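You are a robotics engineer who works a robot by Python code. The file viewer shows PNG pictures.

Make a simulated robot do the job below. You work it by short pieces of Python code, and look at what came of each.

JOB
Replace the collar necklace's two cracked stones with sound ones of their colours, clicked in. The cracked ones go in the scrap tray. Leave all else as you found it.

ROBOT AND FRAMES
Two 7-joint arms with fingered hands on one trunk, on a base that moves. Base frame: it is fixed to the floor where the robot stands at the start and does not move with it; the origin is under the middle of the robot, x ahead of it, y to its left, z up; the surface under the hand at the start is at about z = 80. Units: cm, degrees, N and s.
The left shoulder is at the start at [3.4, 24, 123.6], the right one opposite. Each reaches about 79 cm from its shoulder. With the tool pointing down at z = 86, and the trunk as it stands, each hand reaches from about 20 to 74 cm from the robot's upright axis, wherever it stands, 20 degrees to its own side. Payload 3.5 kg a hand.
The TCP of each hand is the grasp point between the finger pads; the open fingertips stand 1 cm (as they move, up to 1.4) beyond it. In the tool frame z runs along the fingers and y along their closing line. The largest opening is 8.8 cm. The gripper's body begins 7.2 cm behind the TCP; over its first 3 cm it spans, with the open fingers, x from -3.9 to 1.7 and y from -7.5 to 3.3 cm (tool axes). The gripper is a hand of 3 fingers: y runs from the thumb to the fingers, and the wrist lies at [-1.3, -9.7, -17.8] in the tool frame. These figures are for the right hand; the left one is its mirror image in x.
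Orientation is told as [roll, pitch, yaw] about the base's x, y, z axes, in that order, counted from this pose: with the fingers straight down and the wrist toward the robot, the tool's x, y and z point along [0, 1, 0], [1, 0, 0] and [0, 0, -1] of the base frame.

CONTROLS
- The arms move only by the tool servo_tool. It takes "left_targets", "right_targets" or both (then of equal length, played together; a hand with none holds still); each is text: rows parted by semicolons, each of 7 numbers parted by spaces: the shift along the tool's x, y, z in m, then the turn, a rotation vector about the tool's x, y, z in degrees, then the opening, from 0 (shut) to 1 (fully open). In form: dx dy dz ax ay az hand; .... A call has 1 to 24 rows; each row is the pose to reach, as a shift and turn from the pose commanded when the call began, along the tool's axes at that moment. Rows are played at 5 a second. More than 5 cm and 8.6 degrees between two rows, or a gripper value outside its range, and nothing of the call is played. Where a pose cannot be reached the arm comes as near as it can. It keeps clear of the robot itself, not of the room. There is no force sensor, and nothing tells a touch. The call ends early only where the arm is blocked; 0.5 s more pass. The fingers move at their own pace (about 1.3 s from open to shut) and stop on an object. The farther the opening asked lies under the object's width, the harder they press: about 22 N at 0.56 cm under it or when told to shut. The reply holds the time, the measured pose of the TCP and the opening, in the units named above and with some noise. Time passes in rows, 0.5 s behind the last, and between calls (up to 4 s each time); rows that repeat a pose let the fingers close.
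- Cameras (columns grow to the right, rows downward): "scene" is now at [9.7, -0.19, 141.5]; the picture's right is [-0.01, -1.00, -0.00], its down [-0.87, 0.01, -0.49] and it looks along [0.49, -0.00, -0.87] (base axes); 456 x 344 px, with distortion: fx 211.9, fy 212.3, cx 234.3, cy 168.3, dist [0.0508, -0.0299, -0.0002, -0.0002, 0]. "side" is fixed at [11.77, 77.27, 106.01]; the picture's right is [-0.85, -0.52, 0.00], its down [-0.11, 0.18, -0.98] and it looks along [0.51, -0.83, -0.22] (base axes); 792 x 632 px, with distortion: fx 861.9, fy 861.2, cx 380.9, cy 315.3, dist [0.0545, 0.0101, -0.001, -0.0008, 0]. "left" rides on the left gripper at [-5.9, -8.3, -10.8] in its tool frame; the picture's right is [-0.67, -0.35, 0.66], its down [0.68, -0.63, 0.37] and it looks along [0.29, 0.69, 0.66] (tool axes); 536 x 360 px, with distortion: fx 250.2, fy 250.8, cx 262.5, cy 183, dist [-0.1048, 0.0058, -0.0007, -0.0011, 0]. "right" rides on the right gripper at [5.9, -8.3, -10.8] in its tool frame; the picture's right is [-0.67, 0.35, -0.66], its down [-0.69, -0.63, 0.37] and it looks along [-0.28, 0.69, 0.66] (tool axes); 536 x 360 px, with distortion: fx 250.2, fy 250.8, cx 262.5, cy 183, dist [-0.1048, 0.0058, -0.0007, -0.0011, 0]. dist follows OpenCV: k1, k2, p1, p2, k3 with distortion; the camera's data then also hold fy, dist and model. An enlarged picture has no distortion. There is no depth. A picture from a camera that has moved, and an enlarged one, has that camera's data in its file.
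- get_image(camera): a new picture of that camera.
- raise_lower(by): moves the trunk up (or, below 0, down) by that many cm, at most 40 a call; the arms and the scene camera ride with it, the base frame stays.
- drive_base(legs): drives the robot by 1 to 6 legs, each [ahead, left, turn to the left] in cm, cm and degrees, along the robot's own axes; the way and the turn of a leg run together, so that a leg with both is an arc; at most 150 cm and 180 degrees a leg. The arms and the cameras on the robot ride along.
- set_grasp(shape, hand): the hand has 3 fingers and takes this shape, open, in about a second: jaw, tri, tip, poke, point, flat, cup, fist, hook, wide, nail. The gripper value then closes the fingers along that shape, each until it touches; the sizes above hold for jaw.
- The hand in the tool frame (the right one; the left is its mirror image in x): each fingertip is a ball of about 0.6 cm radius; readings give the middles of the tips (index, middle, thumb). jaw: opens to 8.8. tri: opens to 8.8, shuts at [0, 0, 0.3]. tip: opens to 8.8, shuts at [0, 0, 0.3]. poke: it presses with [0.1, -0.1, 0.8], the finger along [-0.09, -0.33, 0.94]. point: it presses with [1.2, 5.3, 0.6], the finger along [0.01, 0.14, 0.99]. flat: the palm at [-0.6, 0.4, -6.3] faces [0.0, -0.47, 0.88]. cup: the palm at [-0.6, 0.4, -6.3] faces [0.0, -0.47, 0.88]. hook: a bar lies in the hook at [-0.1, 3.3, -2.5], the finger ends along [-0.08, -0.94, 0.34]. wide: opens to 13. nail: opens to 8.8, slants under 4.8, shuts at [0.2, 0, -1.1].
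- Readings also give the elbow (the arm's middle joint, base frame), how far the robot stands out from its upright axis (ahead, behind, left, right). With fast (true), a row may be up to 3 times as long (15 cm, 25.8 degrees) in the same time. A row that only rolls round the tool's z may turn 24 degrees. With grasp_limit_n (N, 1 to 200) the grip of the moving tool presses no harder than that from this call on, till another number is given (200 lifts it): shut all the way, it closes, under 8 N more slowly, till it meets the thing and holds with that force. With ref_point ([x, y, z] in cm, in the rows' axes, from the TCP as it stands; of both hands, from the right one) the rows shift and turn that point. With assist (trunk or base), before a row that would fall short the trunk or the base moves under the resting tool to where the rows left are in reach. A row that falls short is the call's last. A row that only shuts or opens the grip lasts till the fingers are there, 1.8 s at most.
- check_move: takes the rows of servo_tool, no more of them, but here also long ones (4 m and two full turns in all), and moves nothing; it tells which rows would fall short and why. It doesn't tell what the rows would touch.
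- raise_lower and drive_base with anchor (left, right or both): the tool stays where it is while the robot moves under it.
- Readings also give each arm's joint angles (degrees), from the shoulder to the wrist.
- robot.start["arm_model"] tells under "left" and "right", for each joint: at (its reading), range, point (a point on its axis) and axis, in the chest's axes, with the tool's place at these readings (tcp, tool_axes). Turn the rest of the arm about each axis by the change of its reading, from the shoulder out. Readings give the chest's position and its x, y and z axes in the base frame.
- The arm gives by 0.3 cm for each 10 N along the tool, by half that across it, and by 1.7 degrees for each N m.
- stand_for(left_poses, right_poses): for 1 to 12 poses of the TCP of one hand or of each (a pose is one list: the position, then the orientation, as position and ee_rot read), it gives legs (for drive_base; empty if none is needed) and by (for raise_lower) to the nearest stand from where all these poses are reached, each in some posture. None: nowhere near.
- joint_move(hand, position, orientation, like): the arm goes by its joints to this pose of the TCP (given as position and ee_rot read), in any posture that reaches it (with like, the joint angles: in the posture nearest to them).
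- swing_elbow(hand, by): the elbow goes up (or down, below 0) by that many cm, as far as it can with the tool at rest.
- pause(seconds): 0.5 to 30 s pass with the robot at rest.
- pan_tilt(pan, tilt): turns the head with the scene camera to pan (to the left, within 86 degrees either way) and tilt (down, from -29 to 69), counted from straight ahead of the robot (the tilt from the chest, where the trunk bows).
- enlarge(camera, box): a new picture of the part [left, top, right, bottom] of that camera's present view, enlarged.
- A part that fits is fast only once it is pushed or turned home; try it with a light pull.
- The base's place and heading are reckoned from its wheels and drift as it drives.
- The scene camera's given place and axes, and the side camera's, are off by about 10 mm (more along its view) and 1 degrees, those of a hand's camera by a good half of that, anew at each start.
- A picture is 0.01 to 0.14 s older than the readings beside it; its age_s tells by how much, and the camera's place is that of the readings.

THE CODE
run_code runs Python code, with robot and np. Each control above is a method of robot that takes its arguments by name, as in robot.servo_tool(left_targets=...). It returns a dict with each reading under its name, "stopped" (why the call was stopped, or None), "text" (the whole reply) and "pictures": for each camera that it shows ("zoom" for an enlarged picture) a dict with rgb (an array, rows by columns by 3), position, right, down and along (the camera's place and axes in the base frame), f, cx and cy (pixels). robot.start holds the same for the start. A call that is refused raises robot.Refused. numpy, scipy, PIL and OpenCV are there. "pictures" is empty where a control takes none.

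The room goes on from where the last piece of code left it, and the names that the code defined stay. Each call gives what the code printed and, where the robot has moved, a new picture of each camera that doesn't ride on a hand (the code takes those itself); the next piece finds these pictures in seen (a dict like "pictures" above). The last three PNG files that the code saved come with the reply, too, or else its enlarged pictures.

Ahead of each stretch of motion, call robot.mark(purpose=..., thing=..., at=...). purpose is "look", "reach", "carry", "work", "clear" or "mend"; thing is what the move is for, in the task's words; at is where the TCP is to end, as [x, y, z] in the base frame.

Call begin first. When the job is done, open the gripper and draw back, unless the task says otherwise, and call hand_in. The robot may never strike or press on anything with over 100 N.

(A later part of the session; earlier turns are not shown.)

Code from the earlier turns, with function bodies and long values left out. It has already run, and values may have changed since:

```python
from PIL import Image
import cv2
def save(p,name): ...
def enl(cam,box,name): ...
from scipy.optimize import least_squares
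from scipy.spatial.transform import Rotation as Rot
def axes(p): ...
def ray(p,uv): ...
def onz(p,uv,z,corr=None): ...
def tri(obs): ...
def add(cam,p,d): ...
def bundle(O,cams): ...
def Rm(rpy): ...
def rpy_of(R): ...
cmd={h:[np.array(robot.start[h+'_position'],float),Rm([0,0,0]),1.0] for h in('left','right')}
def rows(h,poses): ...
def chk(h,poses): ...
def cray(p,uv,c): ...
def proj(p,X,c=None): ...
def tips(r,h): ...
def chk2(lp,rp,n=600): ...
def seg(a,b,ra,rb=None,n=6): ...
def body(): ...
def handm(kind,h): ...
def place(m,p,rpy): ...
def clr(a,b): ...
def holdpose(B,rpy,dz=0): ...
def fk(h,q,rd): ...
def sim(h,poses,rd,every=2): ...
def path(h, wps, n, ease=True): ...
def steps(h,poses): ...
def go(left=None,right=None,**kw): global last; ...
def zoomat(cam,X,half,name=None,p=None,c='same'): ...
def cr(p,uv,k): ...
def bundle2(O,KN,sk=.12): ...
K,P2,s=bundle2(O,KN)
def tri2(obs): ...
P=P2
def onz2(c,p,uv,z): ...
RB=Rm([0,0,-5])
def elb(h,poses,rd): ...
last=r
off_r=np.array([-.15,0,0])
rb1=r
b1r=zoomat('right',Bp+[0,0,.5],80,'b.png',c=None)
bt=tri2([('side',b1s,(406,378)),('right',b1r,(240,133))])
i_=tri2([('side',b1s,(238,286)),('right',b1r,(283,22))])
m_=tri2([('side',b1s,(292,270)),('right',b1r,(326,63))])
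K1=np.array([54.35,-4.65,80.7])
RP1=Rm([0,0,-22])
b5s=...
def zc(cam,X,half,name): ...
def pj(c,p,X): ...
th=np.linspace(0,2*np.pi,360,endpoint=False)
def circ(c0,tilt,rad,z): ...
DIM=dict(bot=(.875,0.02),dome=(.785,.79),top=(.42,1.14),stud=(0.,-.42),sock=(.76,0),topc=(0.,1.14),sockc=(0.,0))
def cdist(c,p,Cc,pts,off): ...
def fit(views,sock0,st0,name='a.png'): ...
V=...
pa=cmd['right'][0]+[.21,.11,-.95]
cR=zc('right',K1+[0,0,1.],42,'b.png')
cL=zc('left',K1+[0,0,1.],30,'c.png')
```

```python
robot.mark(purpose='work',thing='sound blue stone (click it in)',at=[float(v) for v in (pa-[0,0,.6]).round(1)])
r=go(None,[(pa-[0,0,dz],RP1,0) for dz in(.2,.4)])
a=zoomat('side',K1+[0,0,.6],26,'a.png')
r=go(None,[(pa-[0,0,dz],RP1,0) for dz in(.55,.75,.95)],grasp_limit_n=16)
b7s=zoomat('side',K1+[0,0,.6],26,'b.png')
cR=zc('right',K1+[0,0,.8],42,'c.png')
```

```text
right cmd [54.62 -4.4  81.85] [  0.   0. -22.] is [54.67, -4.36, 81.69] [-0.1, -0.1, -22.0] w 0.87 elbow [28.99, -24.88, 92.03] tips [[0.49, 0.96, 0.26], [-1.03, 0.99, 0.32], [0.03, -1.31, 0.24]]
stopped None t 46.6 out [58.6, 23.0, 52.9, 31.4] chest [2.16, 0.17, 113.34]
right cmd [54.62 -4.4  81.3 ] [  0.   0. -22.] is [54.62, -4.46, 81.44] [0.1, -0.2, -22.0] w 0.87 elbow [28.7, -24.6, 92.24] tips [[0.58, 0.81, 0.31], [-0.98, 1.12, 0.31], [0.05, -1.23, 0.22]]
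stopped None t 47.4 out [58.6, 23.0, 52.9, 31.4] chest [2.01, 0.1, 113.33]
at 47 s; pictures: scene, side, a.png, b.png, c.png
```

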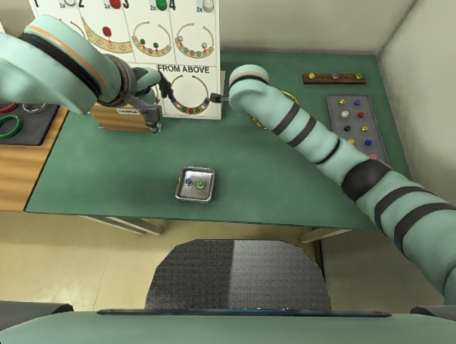

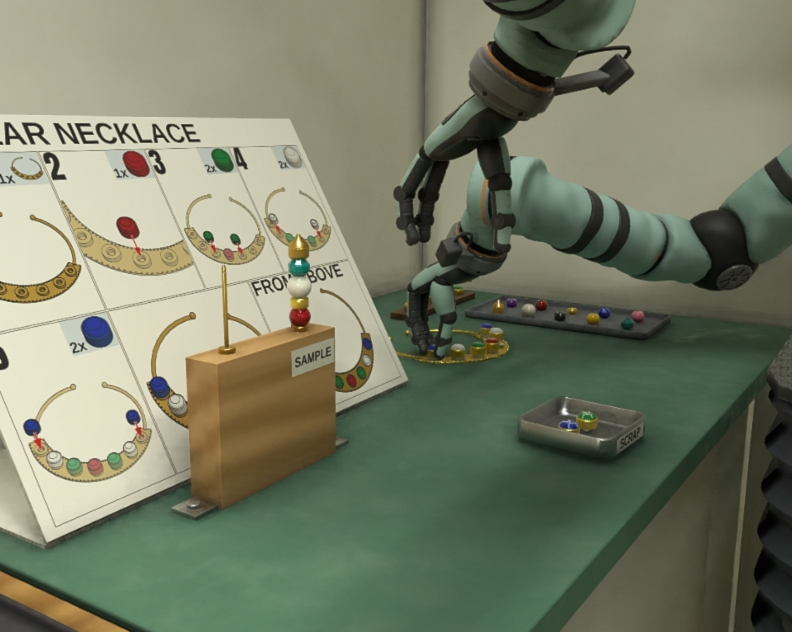

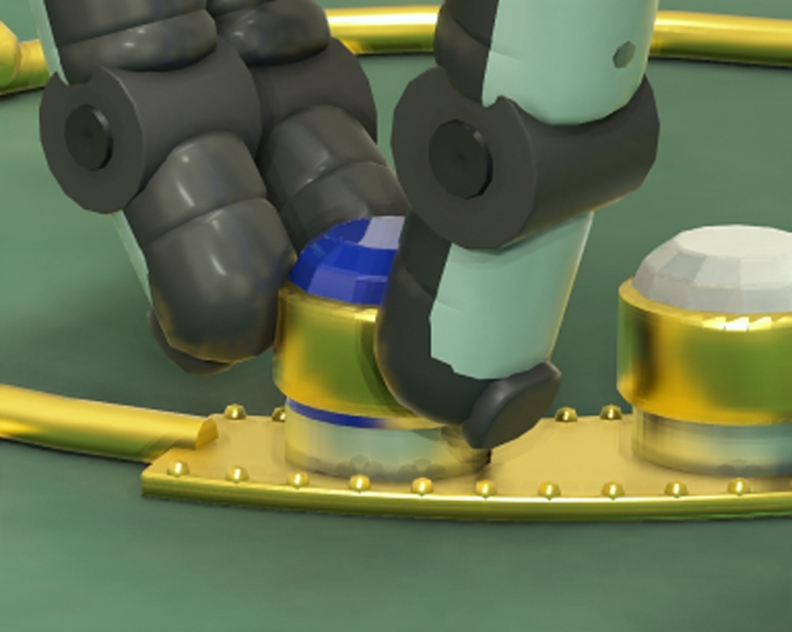

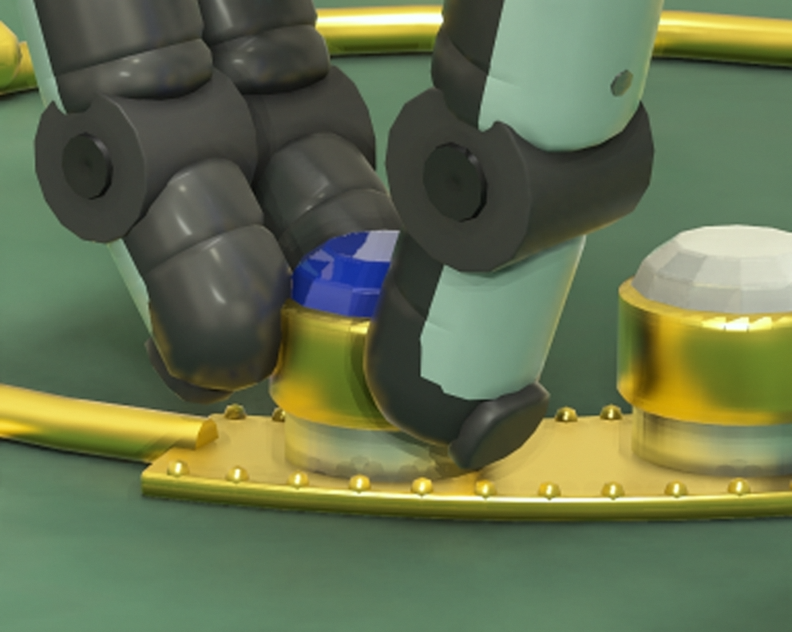

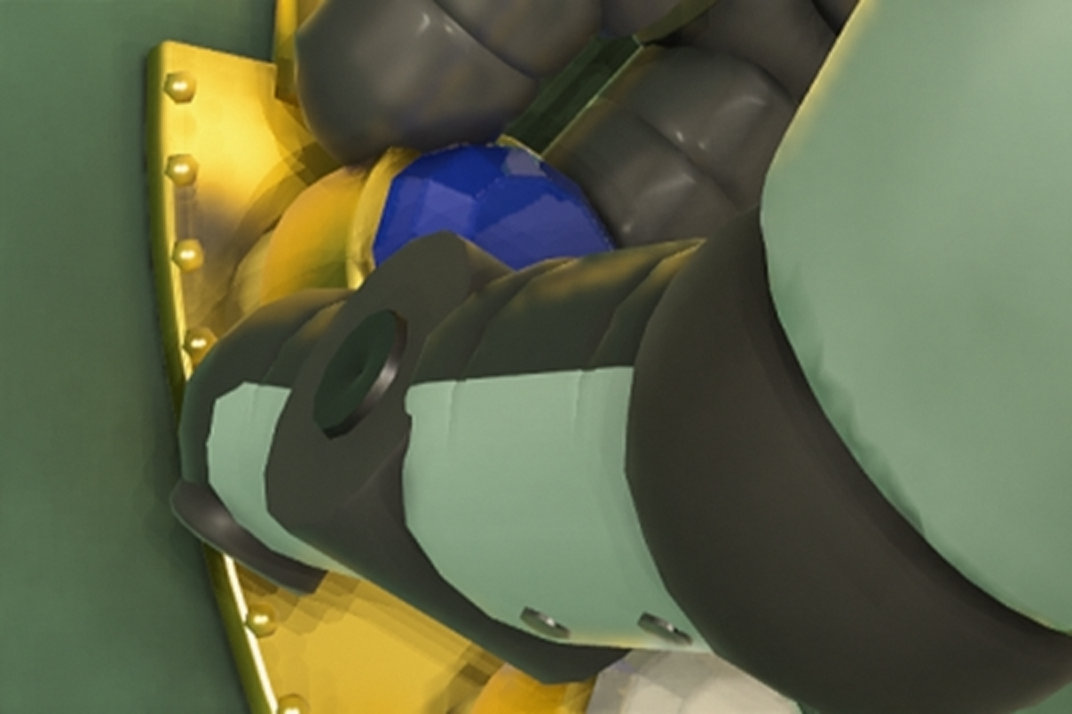

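```python
robot.mark(purpose='work',thing='sound blue stone (light pull test)',at=[float(v) for v in (pa-[0,0,.1]).round(1)])
r=go(None,[(pa-[0,0,dz],RP1,0) for dz in(.65,.35,.1)])
a=zoomat('side',K1+[0,0,.6],26,'a.png')
a=zoomat('side',P['S3']+[2,0,-.5],65,'b.png')
```

```text
right cmd [54.62 -4.4  82.15] [  0.   0. -22.] is [54.66, -4.29, 82.0] [-0.1, 0.0, -22.0] w 0.87 elbow [29.12, -24.42, 91.94] tips [[0.58, 0.81, 0.31], [-0.98, 1.12, 0.31], [0.05, -1.23, 0.22]]
stopped None t 48.4 out [58.6, 23.0, 52.9, 31.3] chest [2.06, 0.25, 113.39]
at 49 s; pictures: scene, side, a.png, b.png
```

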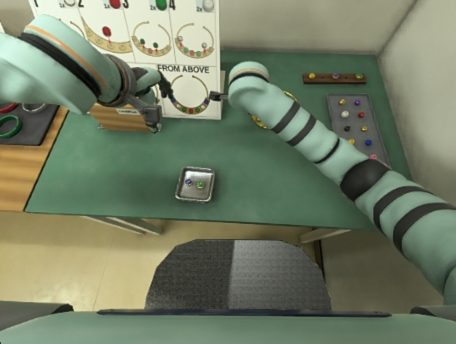

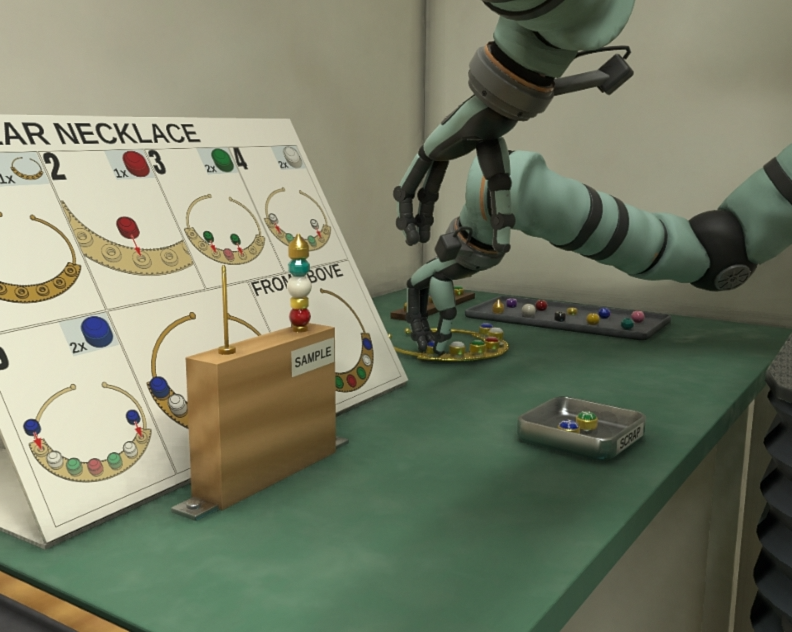

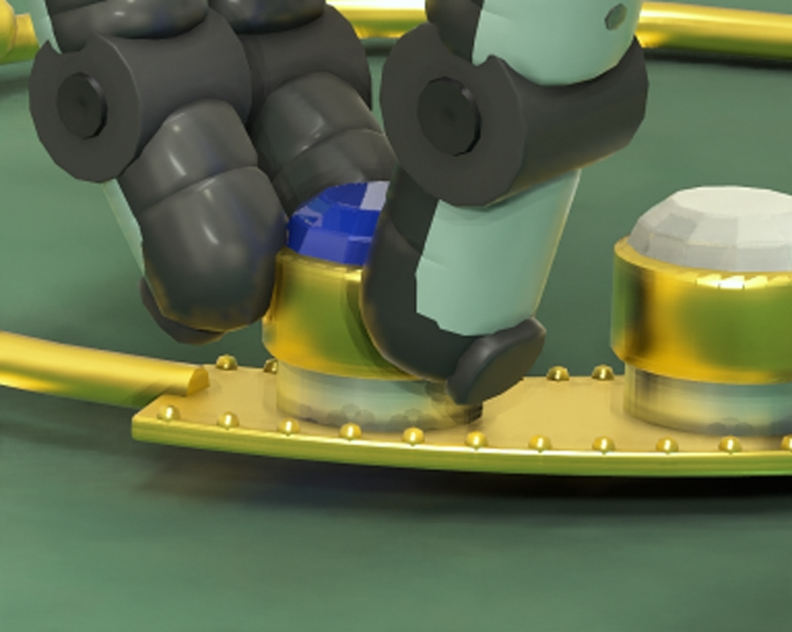

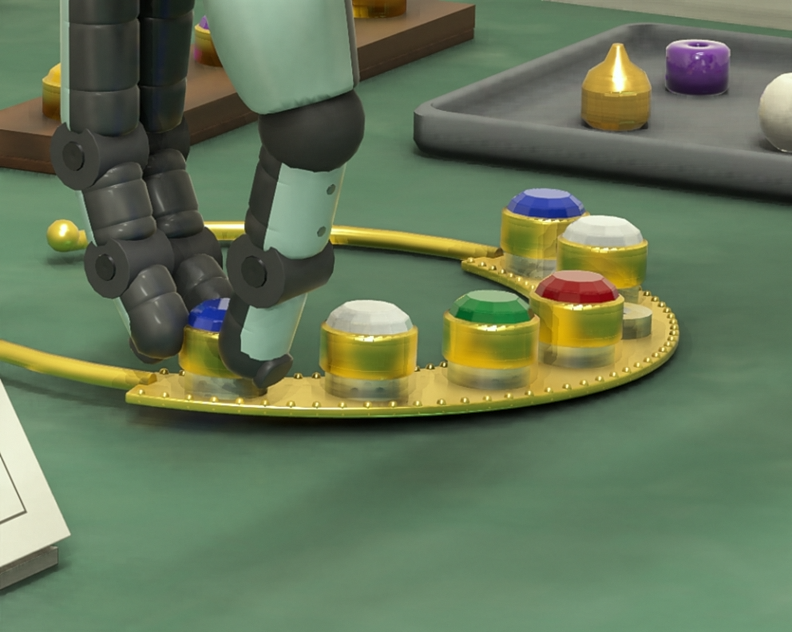

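```python
gs=zoomat('scene',P['P']+[0,-1,0],40,'a.png',c=None)
gd=zoomat('side',P['G']+[0,0,0],26,'b.png')
pdn=pa-[0,0,.55]
keep=cmd['right']
for yaw in(-10,-20):
    RG=Rm([0,0,yaw]);Gp=np.array([67.9,-36.95,82.15])
    cmd['right']=[pdn,RP1,.32]
    rp=path('right',[(pdn+[0,0,3],RP1,.33),([63,-20,88],Rm([0,0,-20]),.34),(Gp+[-.3,1,3.8],RG,.34),(Gp+[0,0,1.5],RG,.34)],16)
    cmd['right']=keep
    E,W,q=elb('right',rp,last);print(yaw,E[::3].round(1),E[-1].round(1),W[-1].round(1),q.round())
print(last['right_joint angles'])
```

```text
-10 [[ 29.2 -24.3  92.3]
 [ 29.8 -24.5  93. ]
 [ 31.1 -31.3  96.1]
 [ 30.2 -37.1  98.8]
 [ 29.6 -39.7 100.6]
 [ 29.6 -39.4 100.2]] [ 29.6 -39.4 100.2] [ 58.1 -36.5 101.4] [ 54.  44. -24.  61.  59. -72.  43.]
-20 [[ 29.2 -24.3  92.3]
 [ 29.8 -24.6  93. ]
 [ 31.1 -31.3  96.2]
 [ 30.5 -36.7  98.8]
 [ 30.  -39.  100.4]
 [ 29.9 -38.8 100.1]] [ 29.9 -38.8 100.1] [ 58.4 -34.8 101.4] [ 55.  42. -25.  61.  53. -77.  58.]
[51.4, 12.1, -40.0, 90.5, 45.5, -125.5, 114.4]
at 49 s; pictures: a.png, b.png
```

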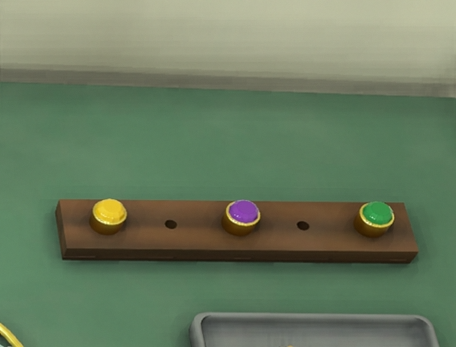

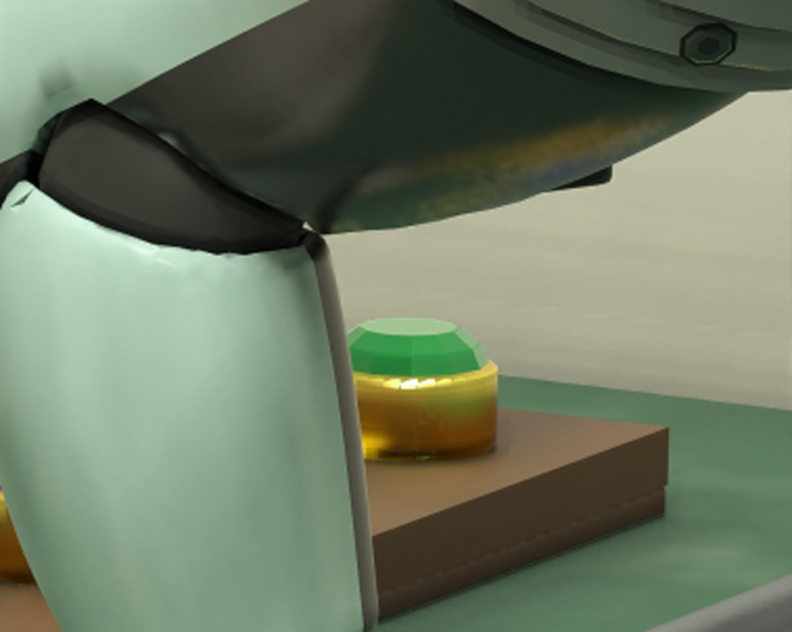

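```python
robot.mark(purpose='clear',thing='sound blue stone',at=[float(v) for v in (pdn+[0,0,3]).round(1)])
r=go(None,[(pa-[0,0,.35],RP1,0),(pdn,RP1,0),(pdn,RP1,.31)])
print(r['right_width'])
MID=np.array([63,-20,87.5]);RM=Rm([0,0,-17])
rp=path('right',[(pdn+[0,0,2.8],RP1,.33),(MID,RM,.34)],10)
E,W,q=elb('right',rp,last);print(E[-1].round(1))
if r['right_width']>2.0:
    robot.mark(purpose='reach',thing='sound green stone',at=[67.9,-36.9,82.1])
    r=go(None,rp)
    a=zoomat('side',P['S3']+[2,0,-.5],62,'a.png')
    n3=zoomat('scene',P['S4']+[2,0,-1],34,'b.png',c=None)
    x_,R_,pts,ax=fk('right',r['right_joint angles'],r)
    sh,el,wr=pts[1],pts[3],pts[5];u=(wr-sh)/np.linalg.norm(wr-sh);o=(el-sh)-u*((el-sh)@u);cen=el-o
    for ang in(-30,-20,-10,0,10,20,30): print(ang,(cen+Rot.from_rotvec(u*np.radians(ang)).apply(o)).round(1))
```

```text
right cmd [54.62 -4.4  81.7 ] [  0.   0. -22.] is [54.66, -4.36, 81.65] [-0.1, 0.0, -22.0] w 2.62 elbow [28.71, -24.62, 92.25] tips [[0.54, 1.9, 0.17], [-0.92, 1.99, 0.36], [0.03, -2.14, 0.24]]
stopped None t 50.2 out [59.3, 23.0, 52.9, 31.3] chest [2.06, 0.25, 113.39]
2.62
[ 30.8 -34.3  97.4]
right cmd [ 63.  -20.   87.5] [  0.   0. -17.] is [63.18, -19.91, 87.29] [-0.3, 0.1, -17.3] w 2.86 elbow [31.06, -34.45, 97.38] tips [[0.52, 2.03, 0.25], [-0.86, 2.06, 0.3], [0.03, -2.14, 0.24]]
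stopped None t 53.2 out [68.0, 23.0, 52.8, 42.2] chest [2.1, -0.04, 113.23]
-30 [ 32.9 -38.4 105.6]
-20 [ 32.3 -37.6 102.7]
-10 [ 31.7 -36.3  99.9]
0 [ 31.  -34.5  97.4]
10 [ 30.4 -32.3  95.3]
20 [ 29.7 -29.7  93.6]
30 [ 29.2 -26.9  92.3]
at 53 s; pictures: scene, side, a.png, b.png
```

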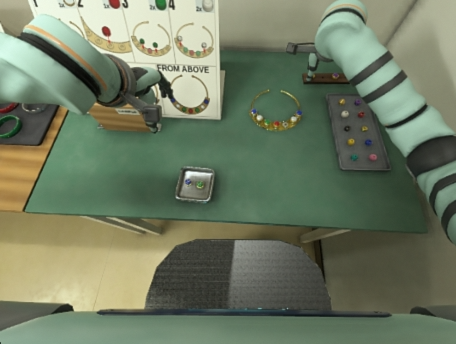

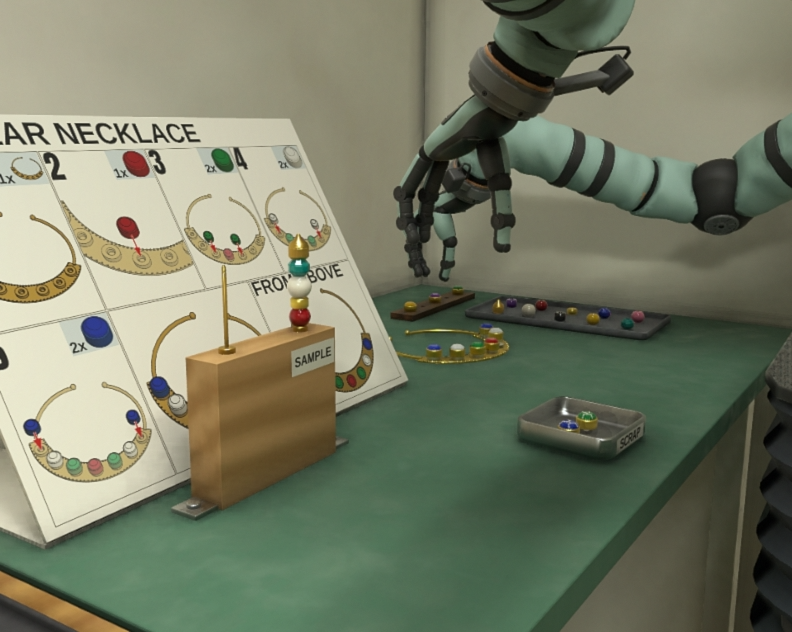

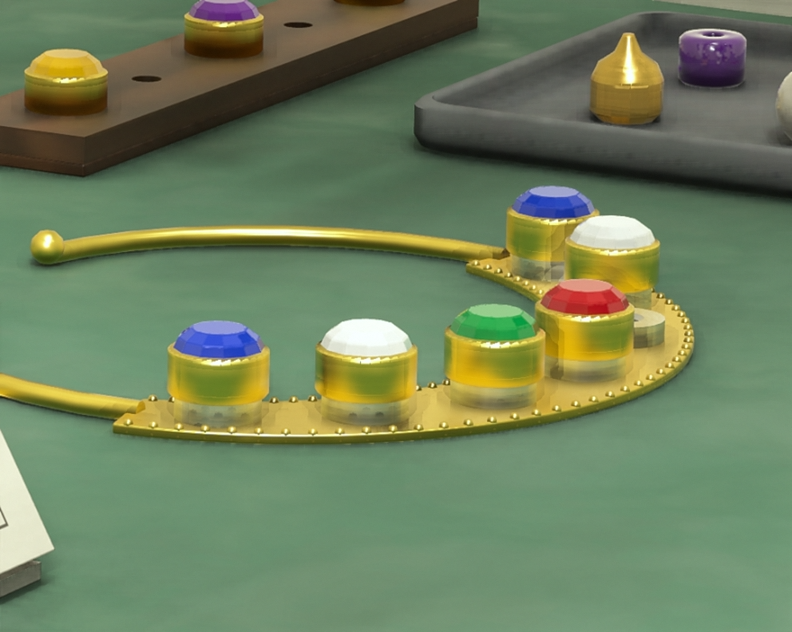

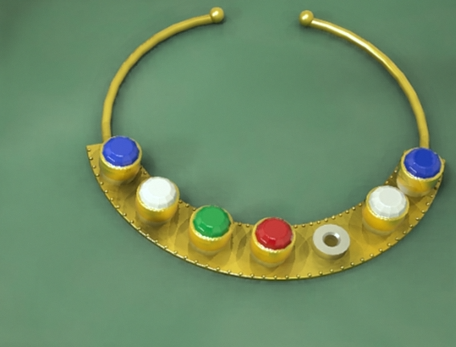

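```python
r=robot.swing_elbow(hand='right',by=-5);last=r;print(r['right_elbow'],r['right_position'],r['right_ee_rot'],r['stands out'])
g_sc=onz2('scene',gs,(377,209),82.1);print('green',g_sc.round(2),'purple',onz2('scene',gs,(243,208),82.1).round(2),'blue hole',onz2('scene',gs,(171,224),80.95).round(2))
o,d=cr(gd,(409,327),K['side']);v=g_sc-o;print('side ray nearest',(o+d*(v@d)).round(2))
Gp=np.array([g_sc[0]+.12,g_sc[1]-.05,82.15]);RG=Rm([0,0,-10])
pr=Gp+[0,0,1.45]-RG@off_r
rp=path('right',[(pr+[-.4,1.5,2.5],RG,.33),(pr,RG,.32)],10)
E,W,q=elb('right',rp,last);print(E[:,1].min().round(1),E[-1].round(1),W[-1].round(1),steps('right',rp))
r2=robot.check_move(right_targets=rows('right',rp));print(r2['text'][:150])
if r2['text'].startswith('every') and E[:,1].min()>-36.3:
    r=go(None,rp);rg1=r
    g1s=zoomat('side',Gp+[0,0,.5],30,'a.png')
    g1r=zoomat('right',Gp+[0,0,.5],70,'b.png',c=None)
    g1c=zoomat('scene',Gp+[0,0,.5],28,'c.png',c=None)
    print(tips(r,'right').round(2))
```

```text
[29.06, -28.23, 93.2] [63.06, -19.89, 87.25] [0.0, 0.2, -17.3] [67.9, 23.0, 52.9, 34.8]
green [ 67.58 -36.92  82.1 ] purple [ 67.68 -29.78  82.1 ] blue hole [ 67.75 -26.37  80.95]
side ray nearest [ 67.56 -36.93  82.07]
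-36.4 [ 29.6 -36.4  97. ] [ 58.  -36.4 101.4] (np.float64(2.71), np.float64(1.4))
every row is in reach
right fingertips at the last pose, as now bent (base frame): [[69.8, -36.6, 83.1], [69.7, -38.0, 83.1], [65.7, -36.4, 83.1]]
at 54 s; pictures: scene, side
```

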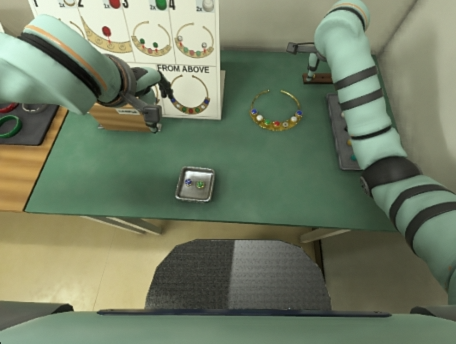

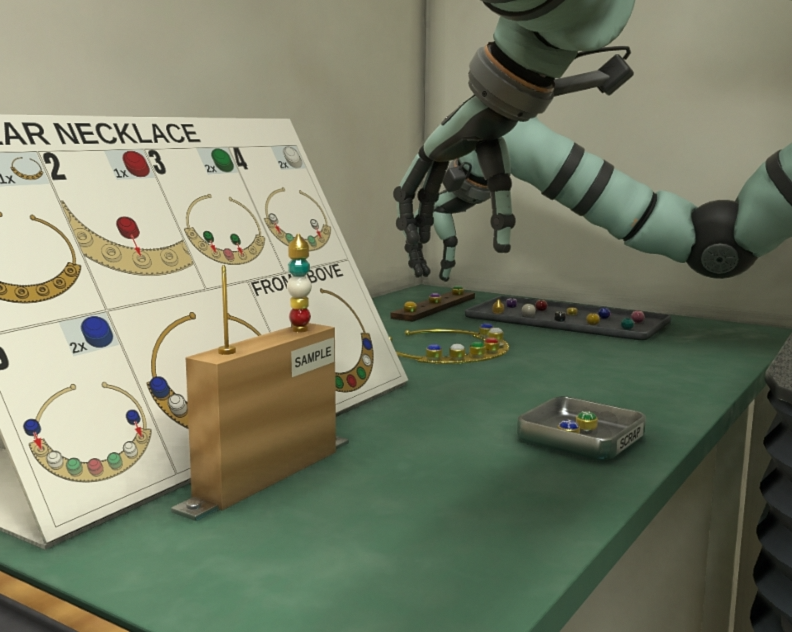

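```python
RG=Rm([0,0,-15])
pr=Gp+[0,0,1.45]-RG@off_r
rp=path('right',[(pr+[-.4,1.5,2.5],RG,.33),(pr,RG,.32)],10)
E,W,q=elb('right',rp,last);print(E[:,1].min().round(1))
r=go(None,rp);rg1=r
g1s=zoomat('side',Gp+[0,0,.5],30,'a.png')
g1r=zoomat('right',Gp+[0,0,.5],70,'b.png',c=None)
g1c=zoomat('scene',Gp+[0,0,.5],28,'c.png',c=None)
print(tips(r,'right').round(2))
```

```text
-36.0
right cmd [ 67.74 -36.82  83.6 ] [  0.   0. -15.] is [67.88, -36.84, 83.48] [0.2, 0.1, -15.0] w 2.77 elbow [29.62, -35.97, 96.7] tips [[0.52, 2.03, 0.25], [-0.87, 2.08, 0.32], [-0.01, -1.98, 0.33]]
stopped None t 56.4 out [72.7, 23.0, 52.8, 42.9] chest [2.21, -0.07, 113.37]
[[ 69.98 -36.86  83.23]
 [ 69.66 -38.22  83.15]
 [ 65.96 -36.34  83.15]]
at 56 s; pictures: scene, side, a.png, b.png, c.png
```

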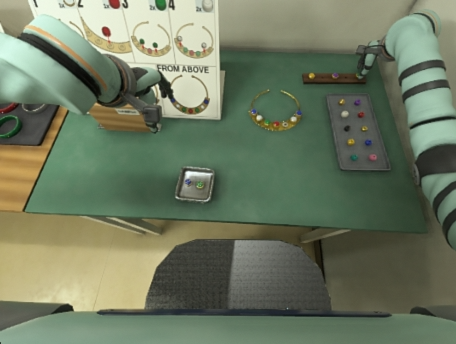

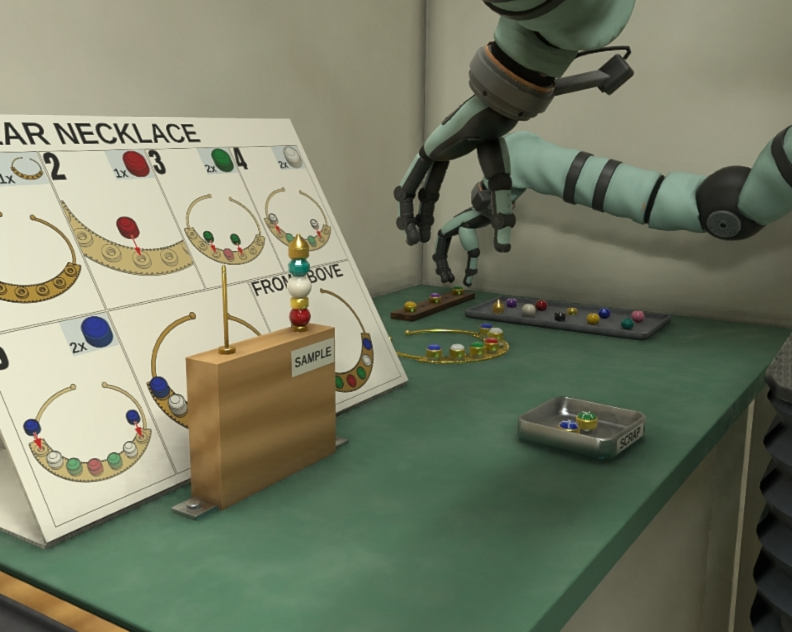

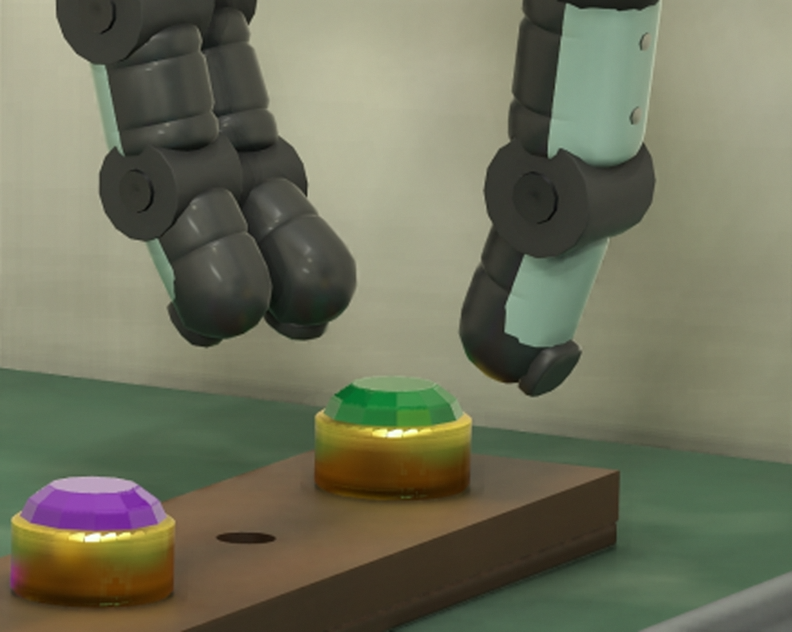

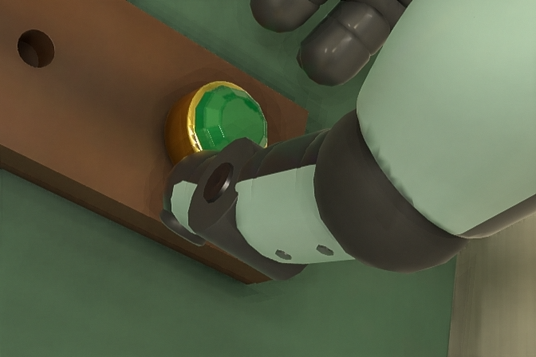

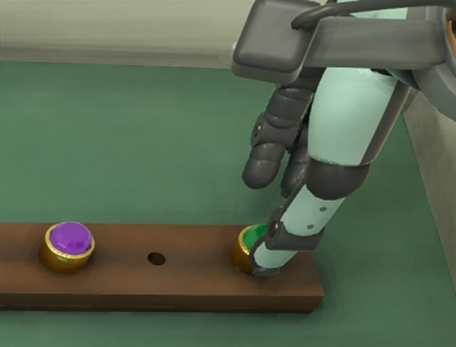

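```python
gt=tri2([('side',g1s,(393,383)),('right',g1r,(238,122))])
i2=tri2([('side',g1s,(223,290)),('right',g1r,(280,3))]);m2=tri2([('side',g1s,(309,281)),('right',g1r,(327,58))])
T=tips(rg1,'right');print('green',gt.round(2),(i2-T[0]).round(2),(m2-T[1]).round(2))
print('green in tool, rel. finger mid',(RG.T@(gt-(i2+m2)/2)).round(2),' blue was',(RB.T@(bt-(i_+m_)/2)).round(2))
for nm,p,uv,rr,R_ in(('green',g1r,(238,122),rg1,RG),('blue',b1r,(240,133),rb1,RB)):
    X=onz2('right',p,uv,82.15);print(nm,X.round(2),(R_.T@(X-rr['right_position'])).round(2))
o,d=cr(g1s,(505,338),K['side']);v=T[2]-o;print('thumb off',(-(v-d*(v@d))).round(2))
```

```text
green [ 67.67 -36.71  82.18] [-0.29  0.48 -0.09] [-0.41  0.5  -0.08]
green in tool, rel. finger mid [-0.14 -1.83  0.93]  blue was [-0.18 -2.06  1.1 ]
green [ 67.88 -36.7   82.15] [ 0.14 -0.04  1.33]
blue [ 68.25 -25.79  82.15] [ 0.06 -0.09  1.44]
thumb off [-0.09  0.01 -0.27]
at 56 s; pictures: none, as the robot has not moved
```

```python
pg=cmd['right'][0]+RG@np.array([-.16,.1,0]);pg[2]=82.22
robot.mark(purpose='reach',thing='sound green stone',at=[float(v) for v in pg.round(1)])
rp=path('right',[(pg+[0,0,.7],RG,.31),(pg,RG,.3)],4)
r=go(None,rp+[(pg,RG,0)],grasp_limit_n=8)
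g2s=zoomat('side',Gp+[0,0,0],30,'a.png')
g2r=zoomat('right',Gp+[0,0,0],70,'b.png',c=None)
print(tips(r,'right').round(2))
```

```text
right cmd [ 67.8  -37.01  82.22] [  0.   0. -15.] is [67.81, -36.75, 81.95] [0.1, 0.1, -15.0] w 1.15 elbow [29.45, -35.95, 96.33] tips [[0.49, 1.1, 0.27], [-0.9, 1.21, 0.28], [0.0, -1.3, 0.34]]
stopped None t 58.6 out [72.2, 23.0, 52.8, 42.7] chest [2.2, -0.05, 113.37]
[[ 69.   -36.56  81.68]
 [ 68.75 -37.93  81.67]
 [ 66.55 -36.41  81.61]]
at 59 s; pictures: scene, side, a.png, b.png
```

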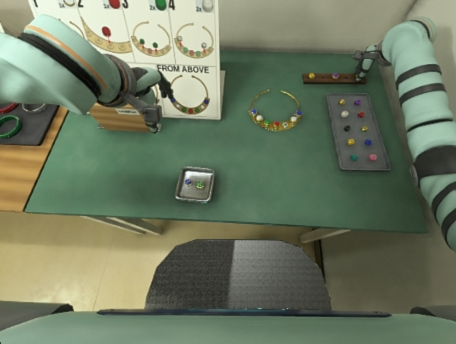

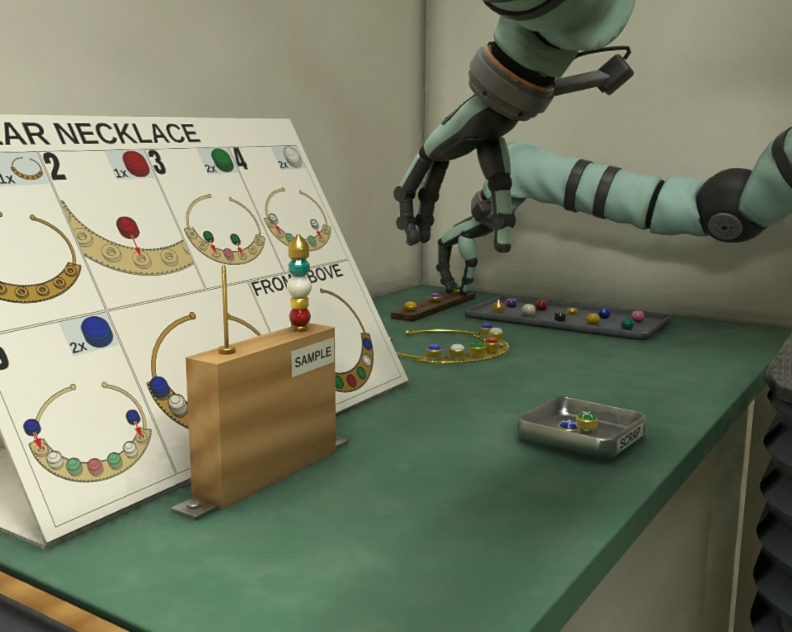

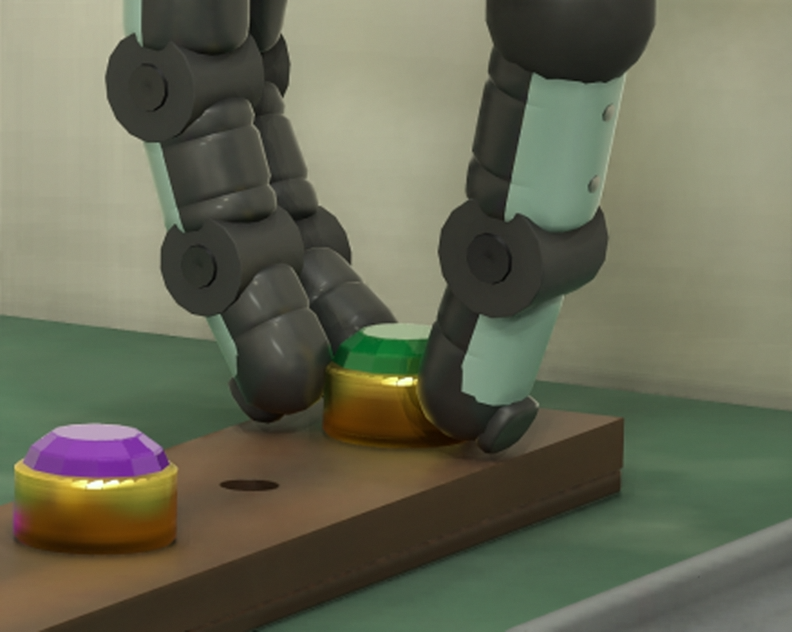

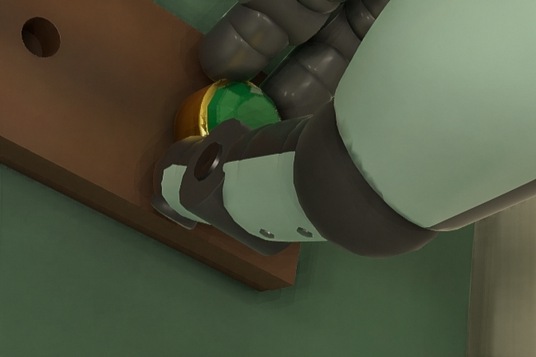

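```python
robot.mark(purpose='carry',thing='sound green stone',at=[50.5,-13.4,83.2])
r=go(None,[(pg+[0,0,dz],RG,0) for dz in(.3,.8,1.5)])
g3s=zoomat('side',Gp+[0,0,1],30,'a.png')
if .7<r['right_width']<1.6:
    r=robot.raise_lower(by=4);last=r
    print(r['stopped'],r['right_position'],r['right_ee_rot'],r['right_width'],r['right_elbow'],r['stands out'],r['left_position'],r['chest position'])
    g4r=zoomat('right',np.array(r['right_position']),70,'b.png',c=None)
    n4=zoomat('scene',P['S5']+[1,0,-1],26,'c.png',c=None)
```

```text
right cmd [ 67.8  -37.01  83.72] [  0.   0. -15.] is [67.79, -36.99, 83.55] [0.2, 0.0, -15.1] w 1.02 elbow [29.59, -35.71, 96.66] tips [[0.63, 1.1, 0.2], [-0.98, 1.27, 0.36], [0.09, -1.14, 0.39]]
stopped None t 59.6 out [72.1, 23.0, 52.8, 42.9] chest [2.2, -0.06, 113.37]
None [67.92, -36.94, 87.32] [-0.2, 0.1, -15.0] 1.01 [29.56, -33.87, 101.31] [72.2, 23.0, 52.5, 40.9] [42.15, 15.04, 101.04] [0.95, -0.1, 117.36]
at 61 s; pictures: scene, side, a.png, b.png, c.png
```

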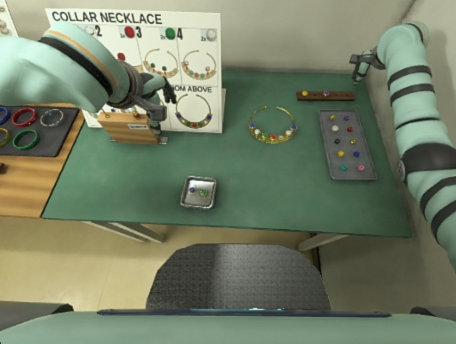

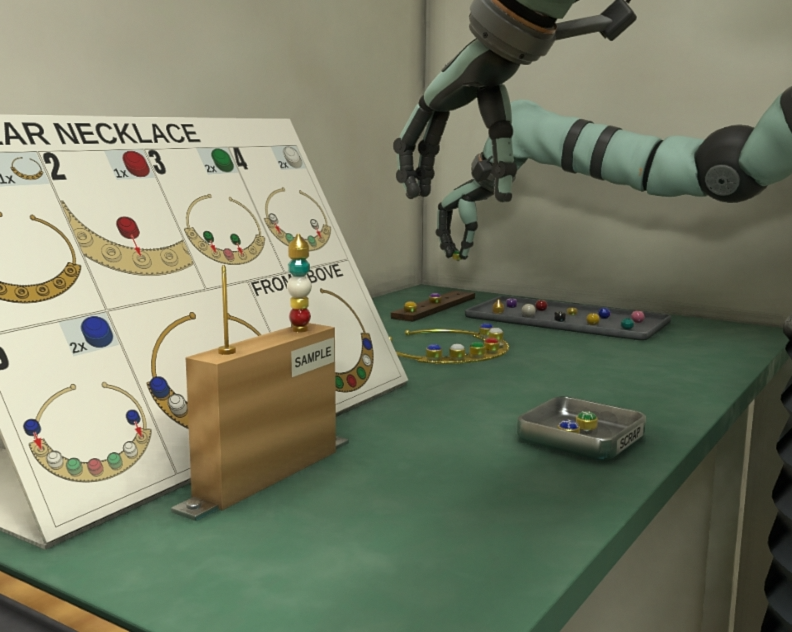

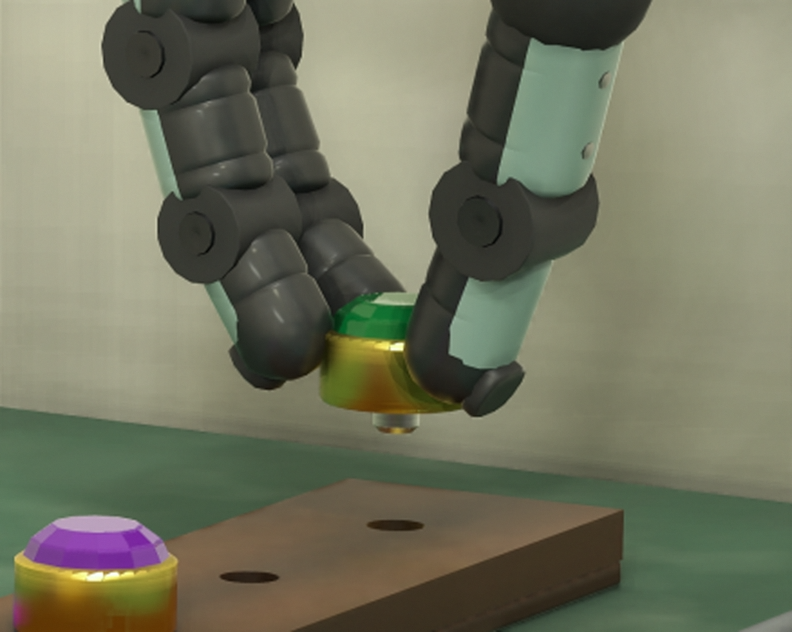

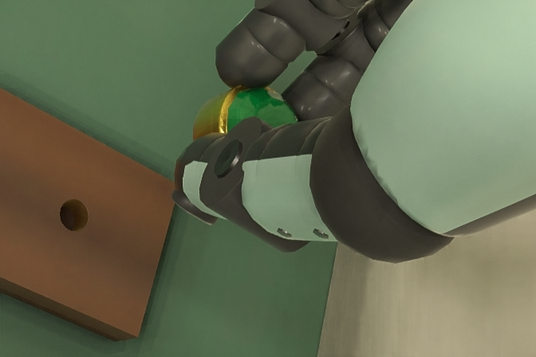

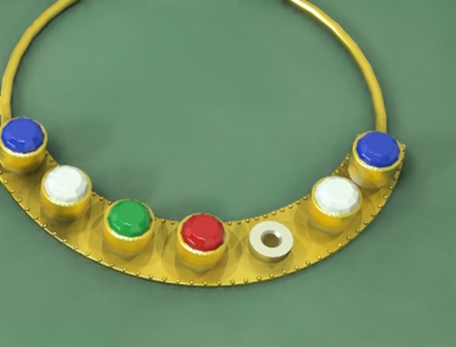

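```python
cmd['right']=[np.array([67.85,-37.0,87.45]),RG,0.];cmd['left'][0]=np.array([42.1,15.05,101.05])
k5=onz2('scene',n4,(271,239),80.72);s4=onz2('scene',n4,(203,230),81.9);s6=onz2('scene',n4,(338,191),81.9)
k5b=onz2('scene',n3,(331,239),80.72)
print(k5.round(2),k5b.round(2),s4.round(2),s6.round(2));yaw5=np.degrees(np.arctan2(*(s4-s6)[[1,0]]))-90;print(yaw5)
K5=(k5+k5b)/2;RP5=Rm([0,0,17])
pr=K5+[0,0,2.6]-RP5@np.array([-.25,.1,0])
rp=path('right',[([59,-23.5,87.6],Rm([0,0,2]),0),(pr+[.3,-.5,1.9],RP5,0),(pr,RP5,0)],15)
print(steps('right',rp));E,W,q=elb('right',rp,last);print(E[-1].round(1),E[:,2].min(),E[:,1].min())
r2=robot.check_move(right_targets=rows('right',rp));print(r2['text'][:150])
if r2['text'].startswith('every') and E[:,1].min()>-36:
    r=go(None,rp);rg5=r
    g5s=zoomat('side',K5+[0,0,1],26,'a.png')
    cR=zc('right',K5+[0,0,1.5],46,'b.png')
    cL=zc('left',K5+[0,0,1.3],28,'c.png')
    print(tips(r,'right').round(2))
```

```text
[ 50.64 -13.38  80.72] [ 50.62 -13.4   80.72] [ 50.2  -10.74  81.9 ] [ 51.86 -15.63  81.9 ]
18.719096118796358
(np.float64(3.21), np.float64(4.0))
[ 17.7 -28.6  89.8] 89.78963448972856 -33.77362616901678
every row is in reach
right fingertips at the last pose, as now bent (base frame): [[51.3, -12.2, 83.1], [51.9, -13.7, 83.0], [49.3, -13.4, 83.1]]
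right cmd [ 50.46 -13.18  83.32] [ 0.  0. 17.] is [50.37, -13.12, 83.48] [0.1, 0.0, 17.2] w 0.01 elbow [17.54, -28.79, 90.37] tips [[0.5, 0.4, 0.28], [-0.88, 0.17, 0.29], [0.01, -0.25, 0.2]]
stopped None t 64.7 out [54.4, 23.0, 52.6, 35.3] chest [0.59, 0.06, 117.5]
[[ 50.6  -12.52  83.2 ]
 [ 50.79 -13.91  83.19]
 [ 50.13 -13.18  83.28]]
at 65 s; pictures: scene, side, a.png, b.png, c.png
```

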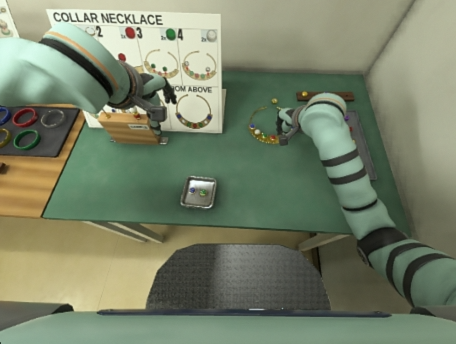

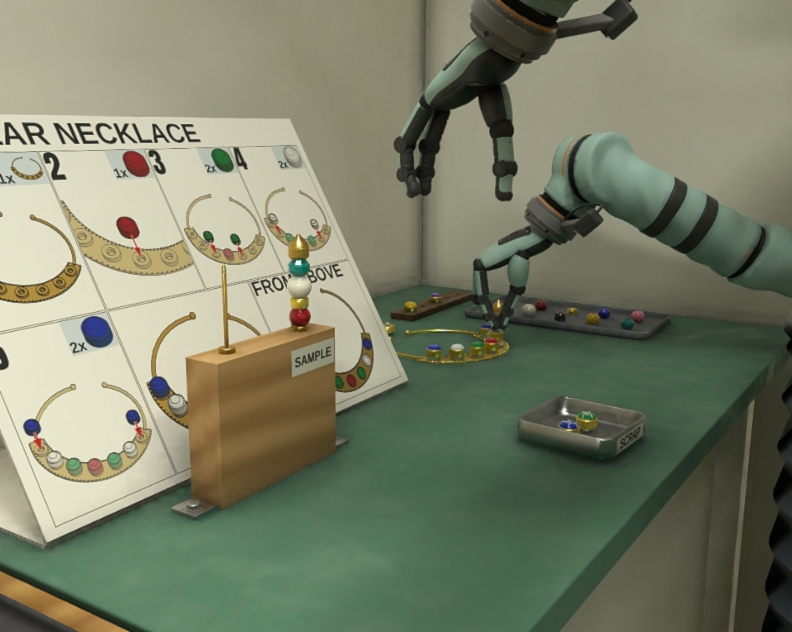

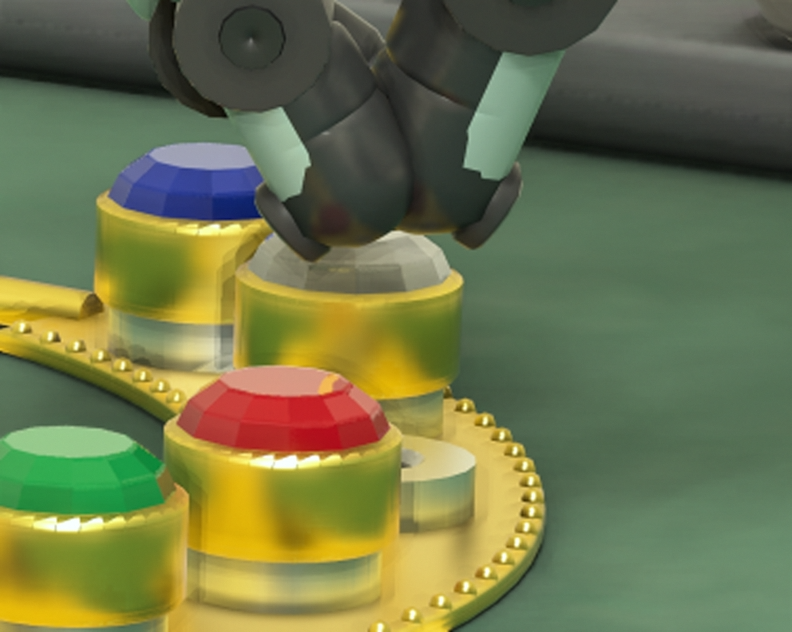

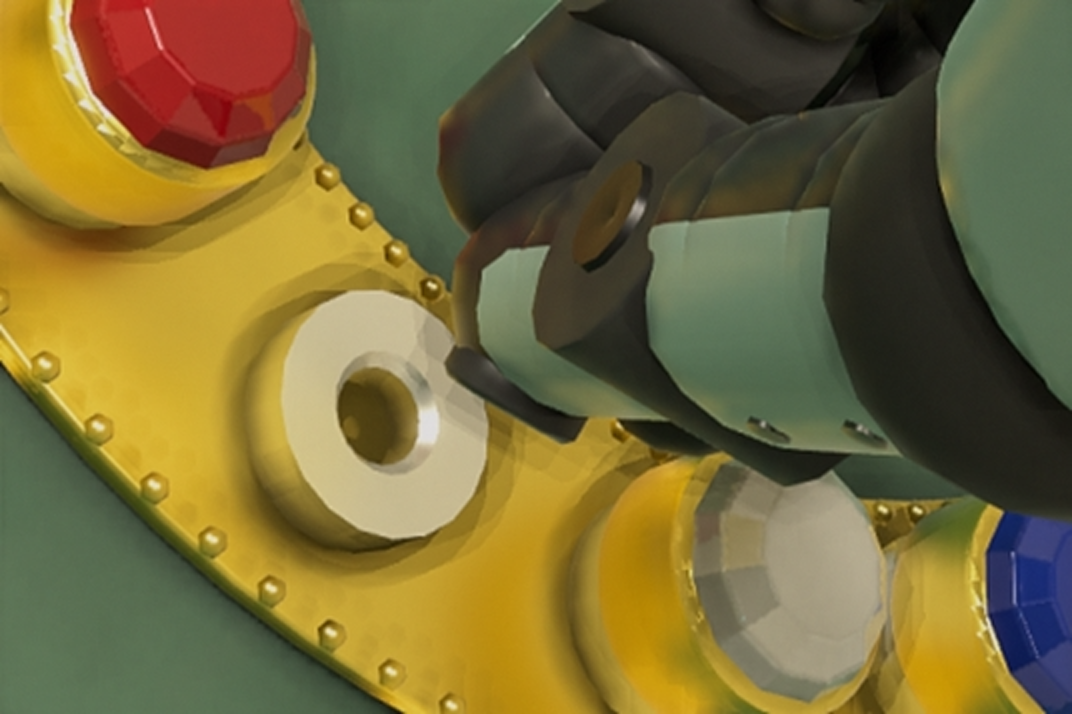

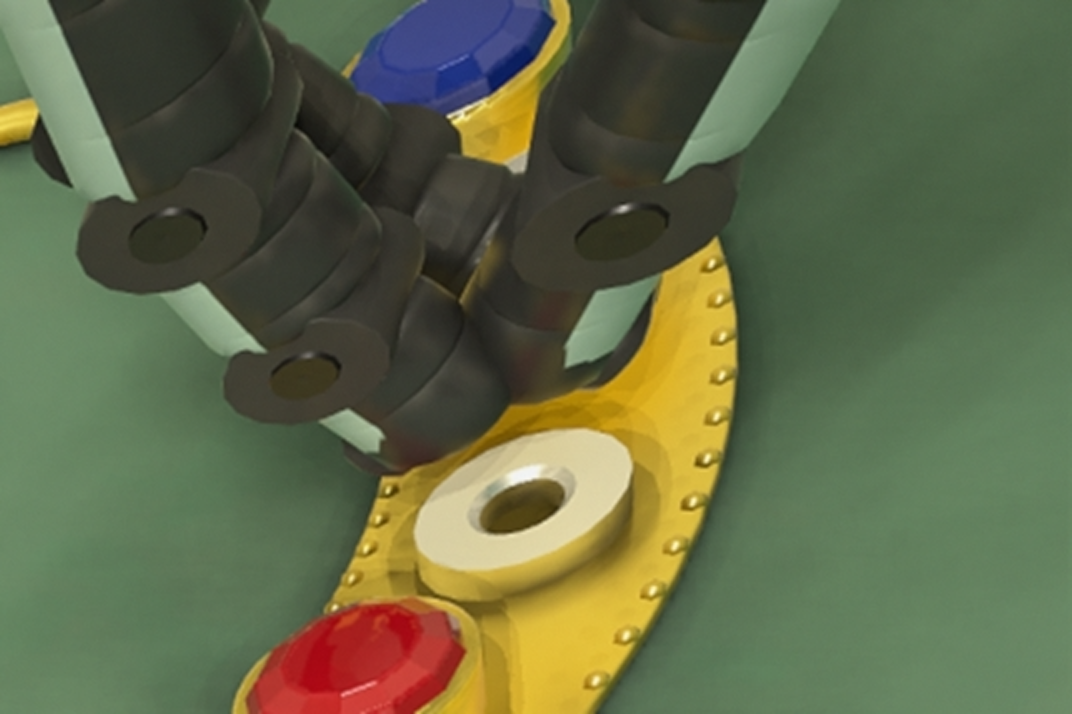

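```python
S_=robot.get_image(camera='scene')['pictures']['scene']
X=onz2('scene',S_,(274,100),80.6);print(X)
f1c=zc('scene',X,18,'a.png')
f1s=zoomat('side',X+[0,0,0],26,'b.png')
f1r=zc('right',X,40,'c.png')
```

```text
[ 66.24038206 -12.49533353  80.6       ]
at 65 s; pictures: a.png, b.png, c.png
```

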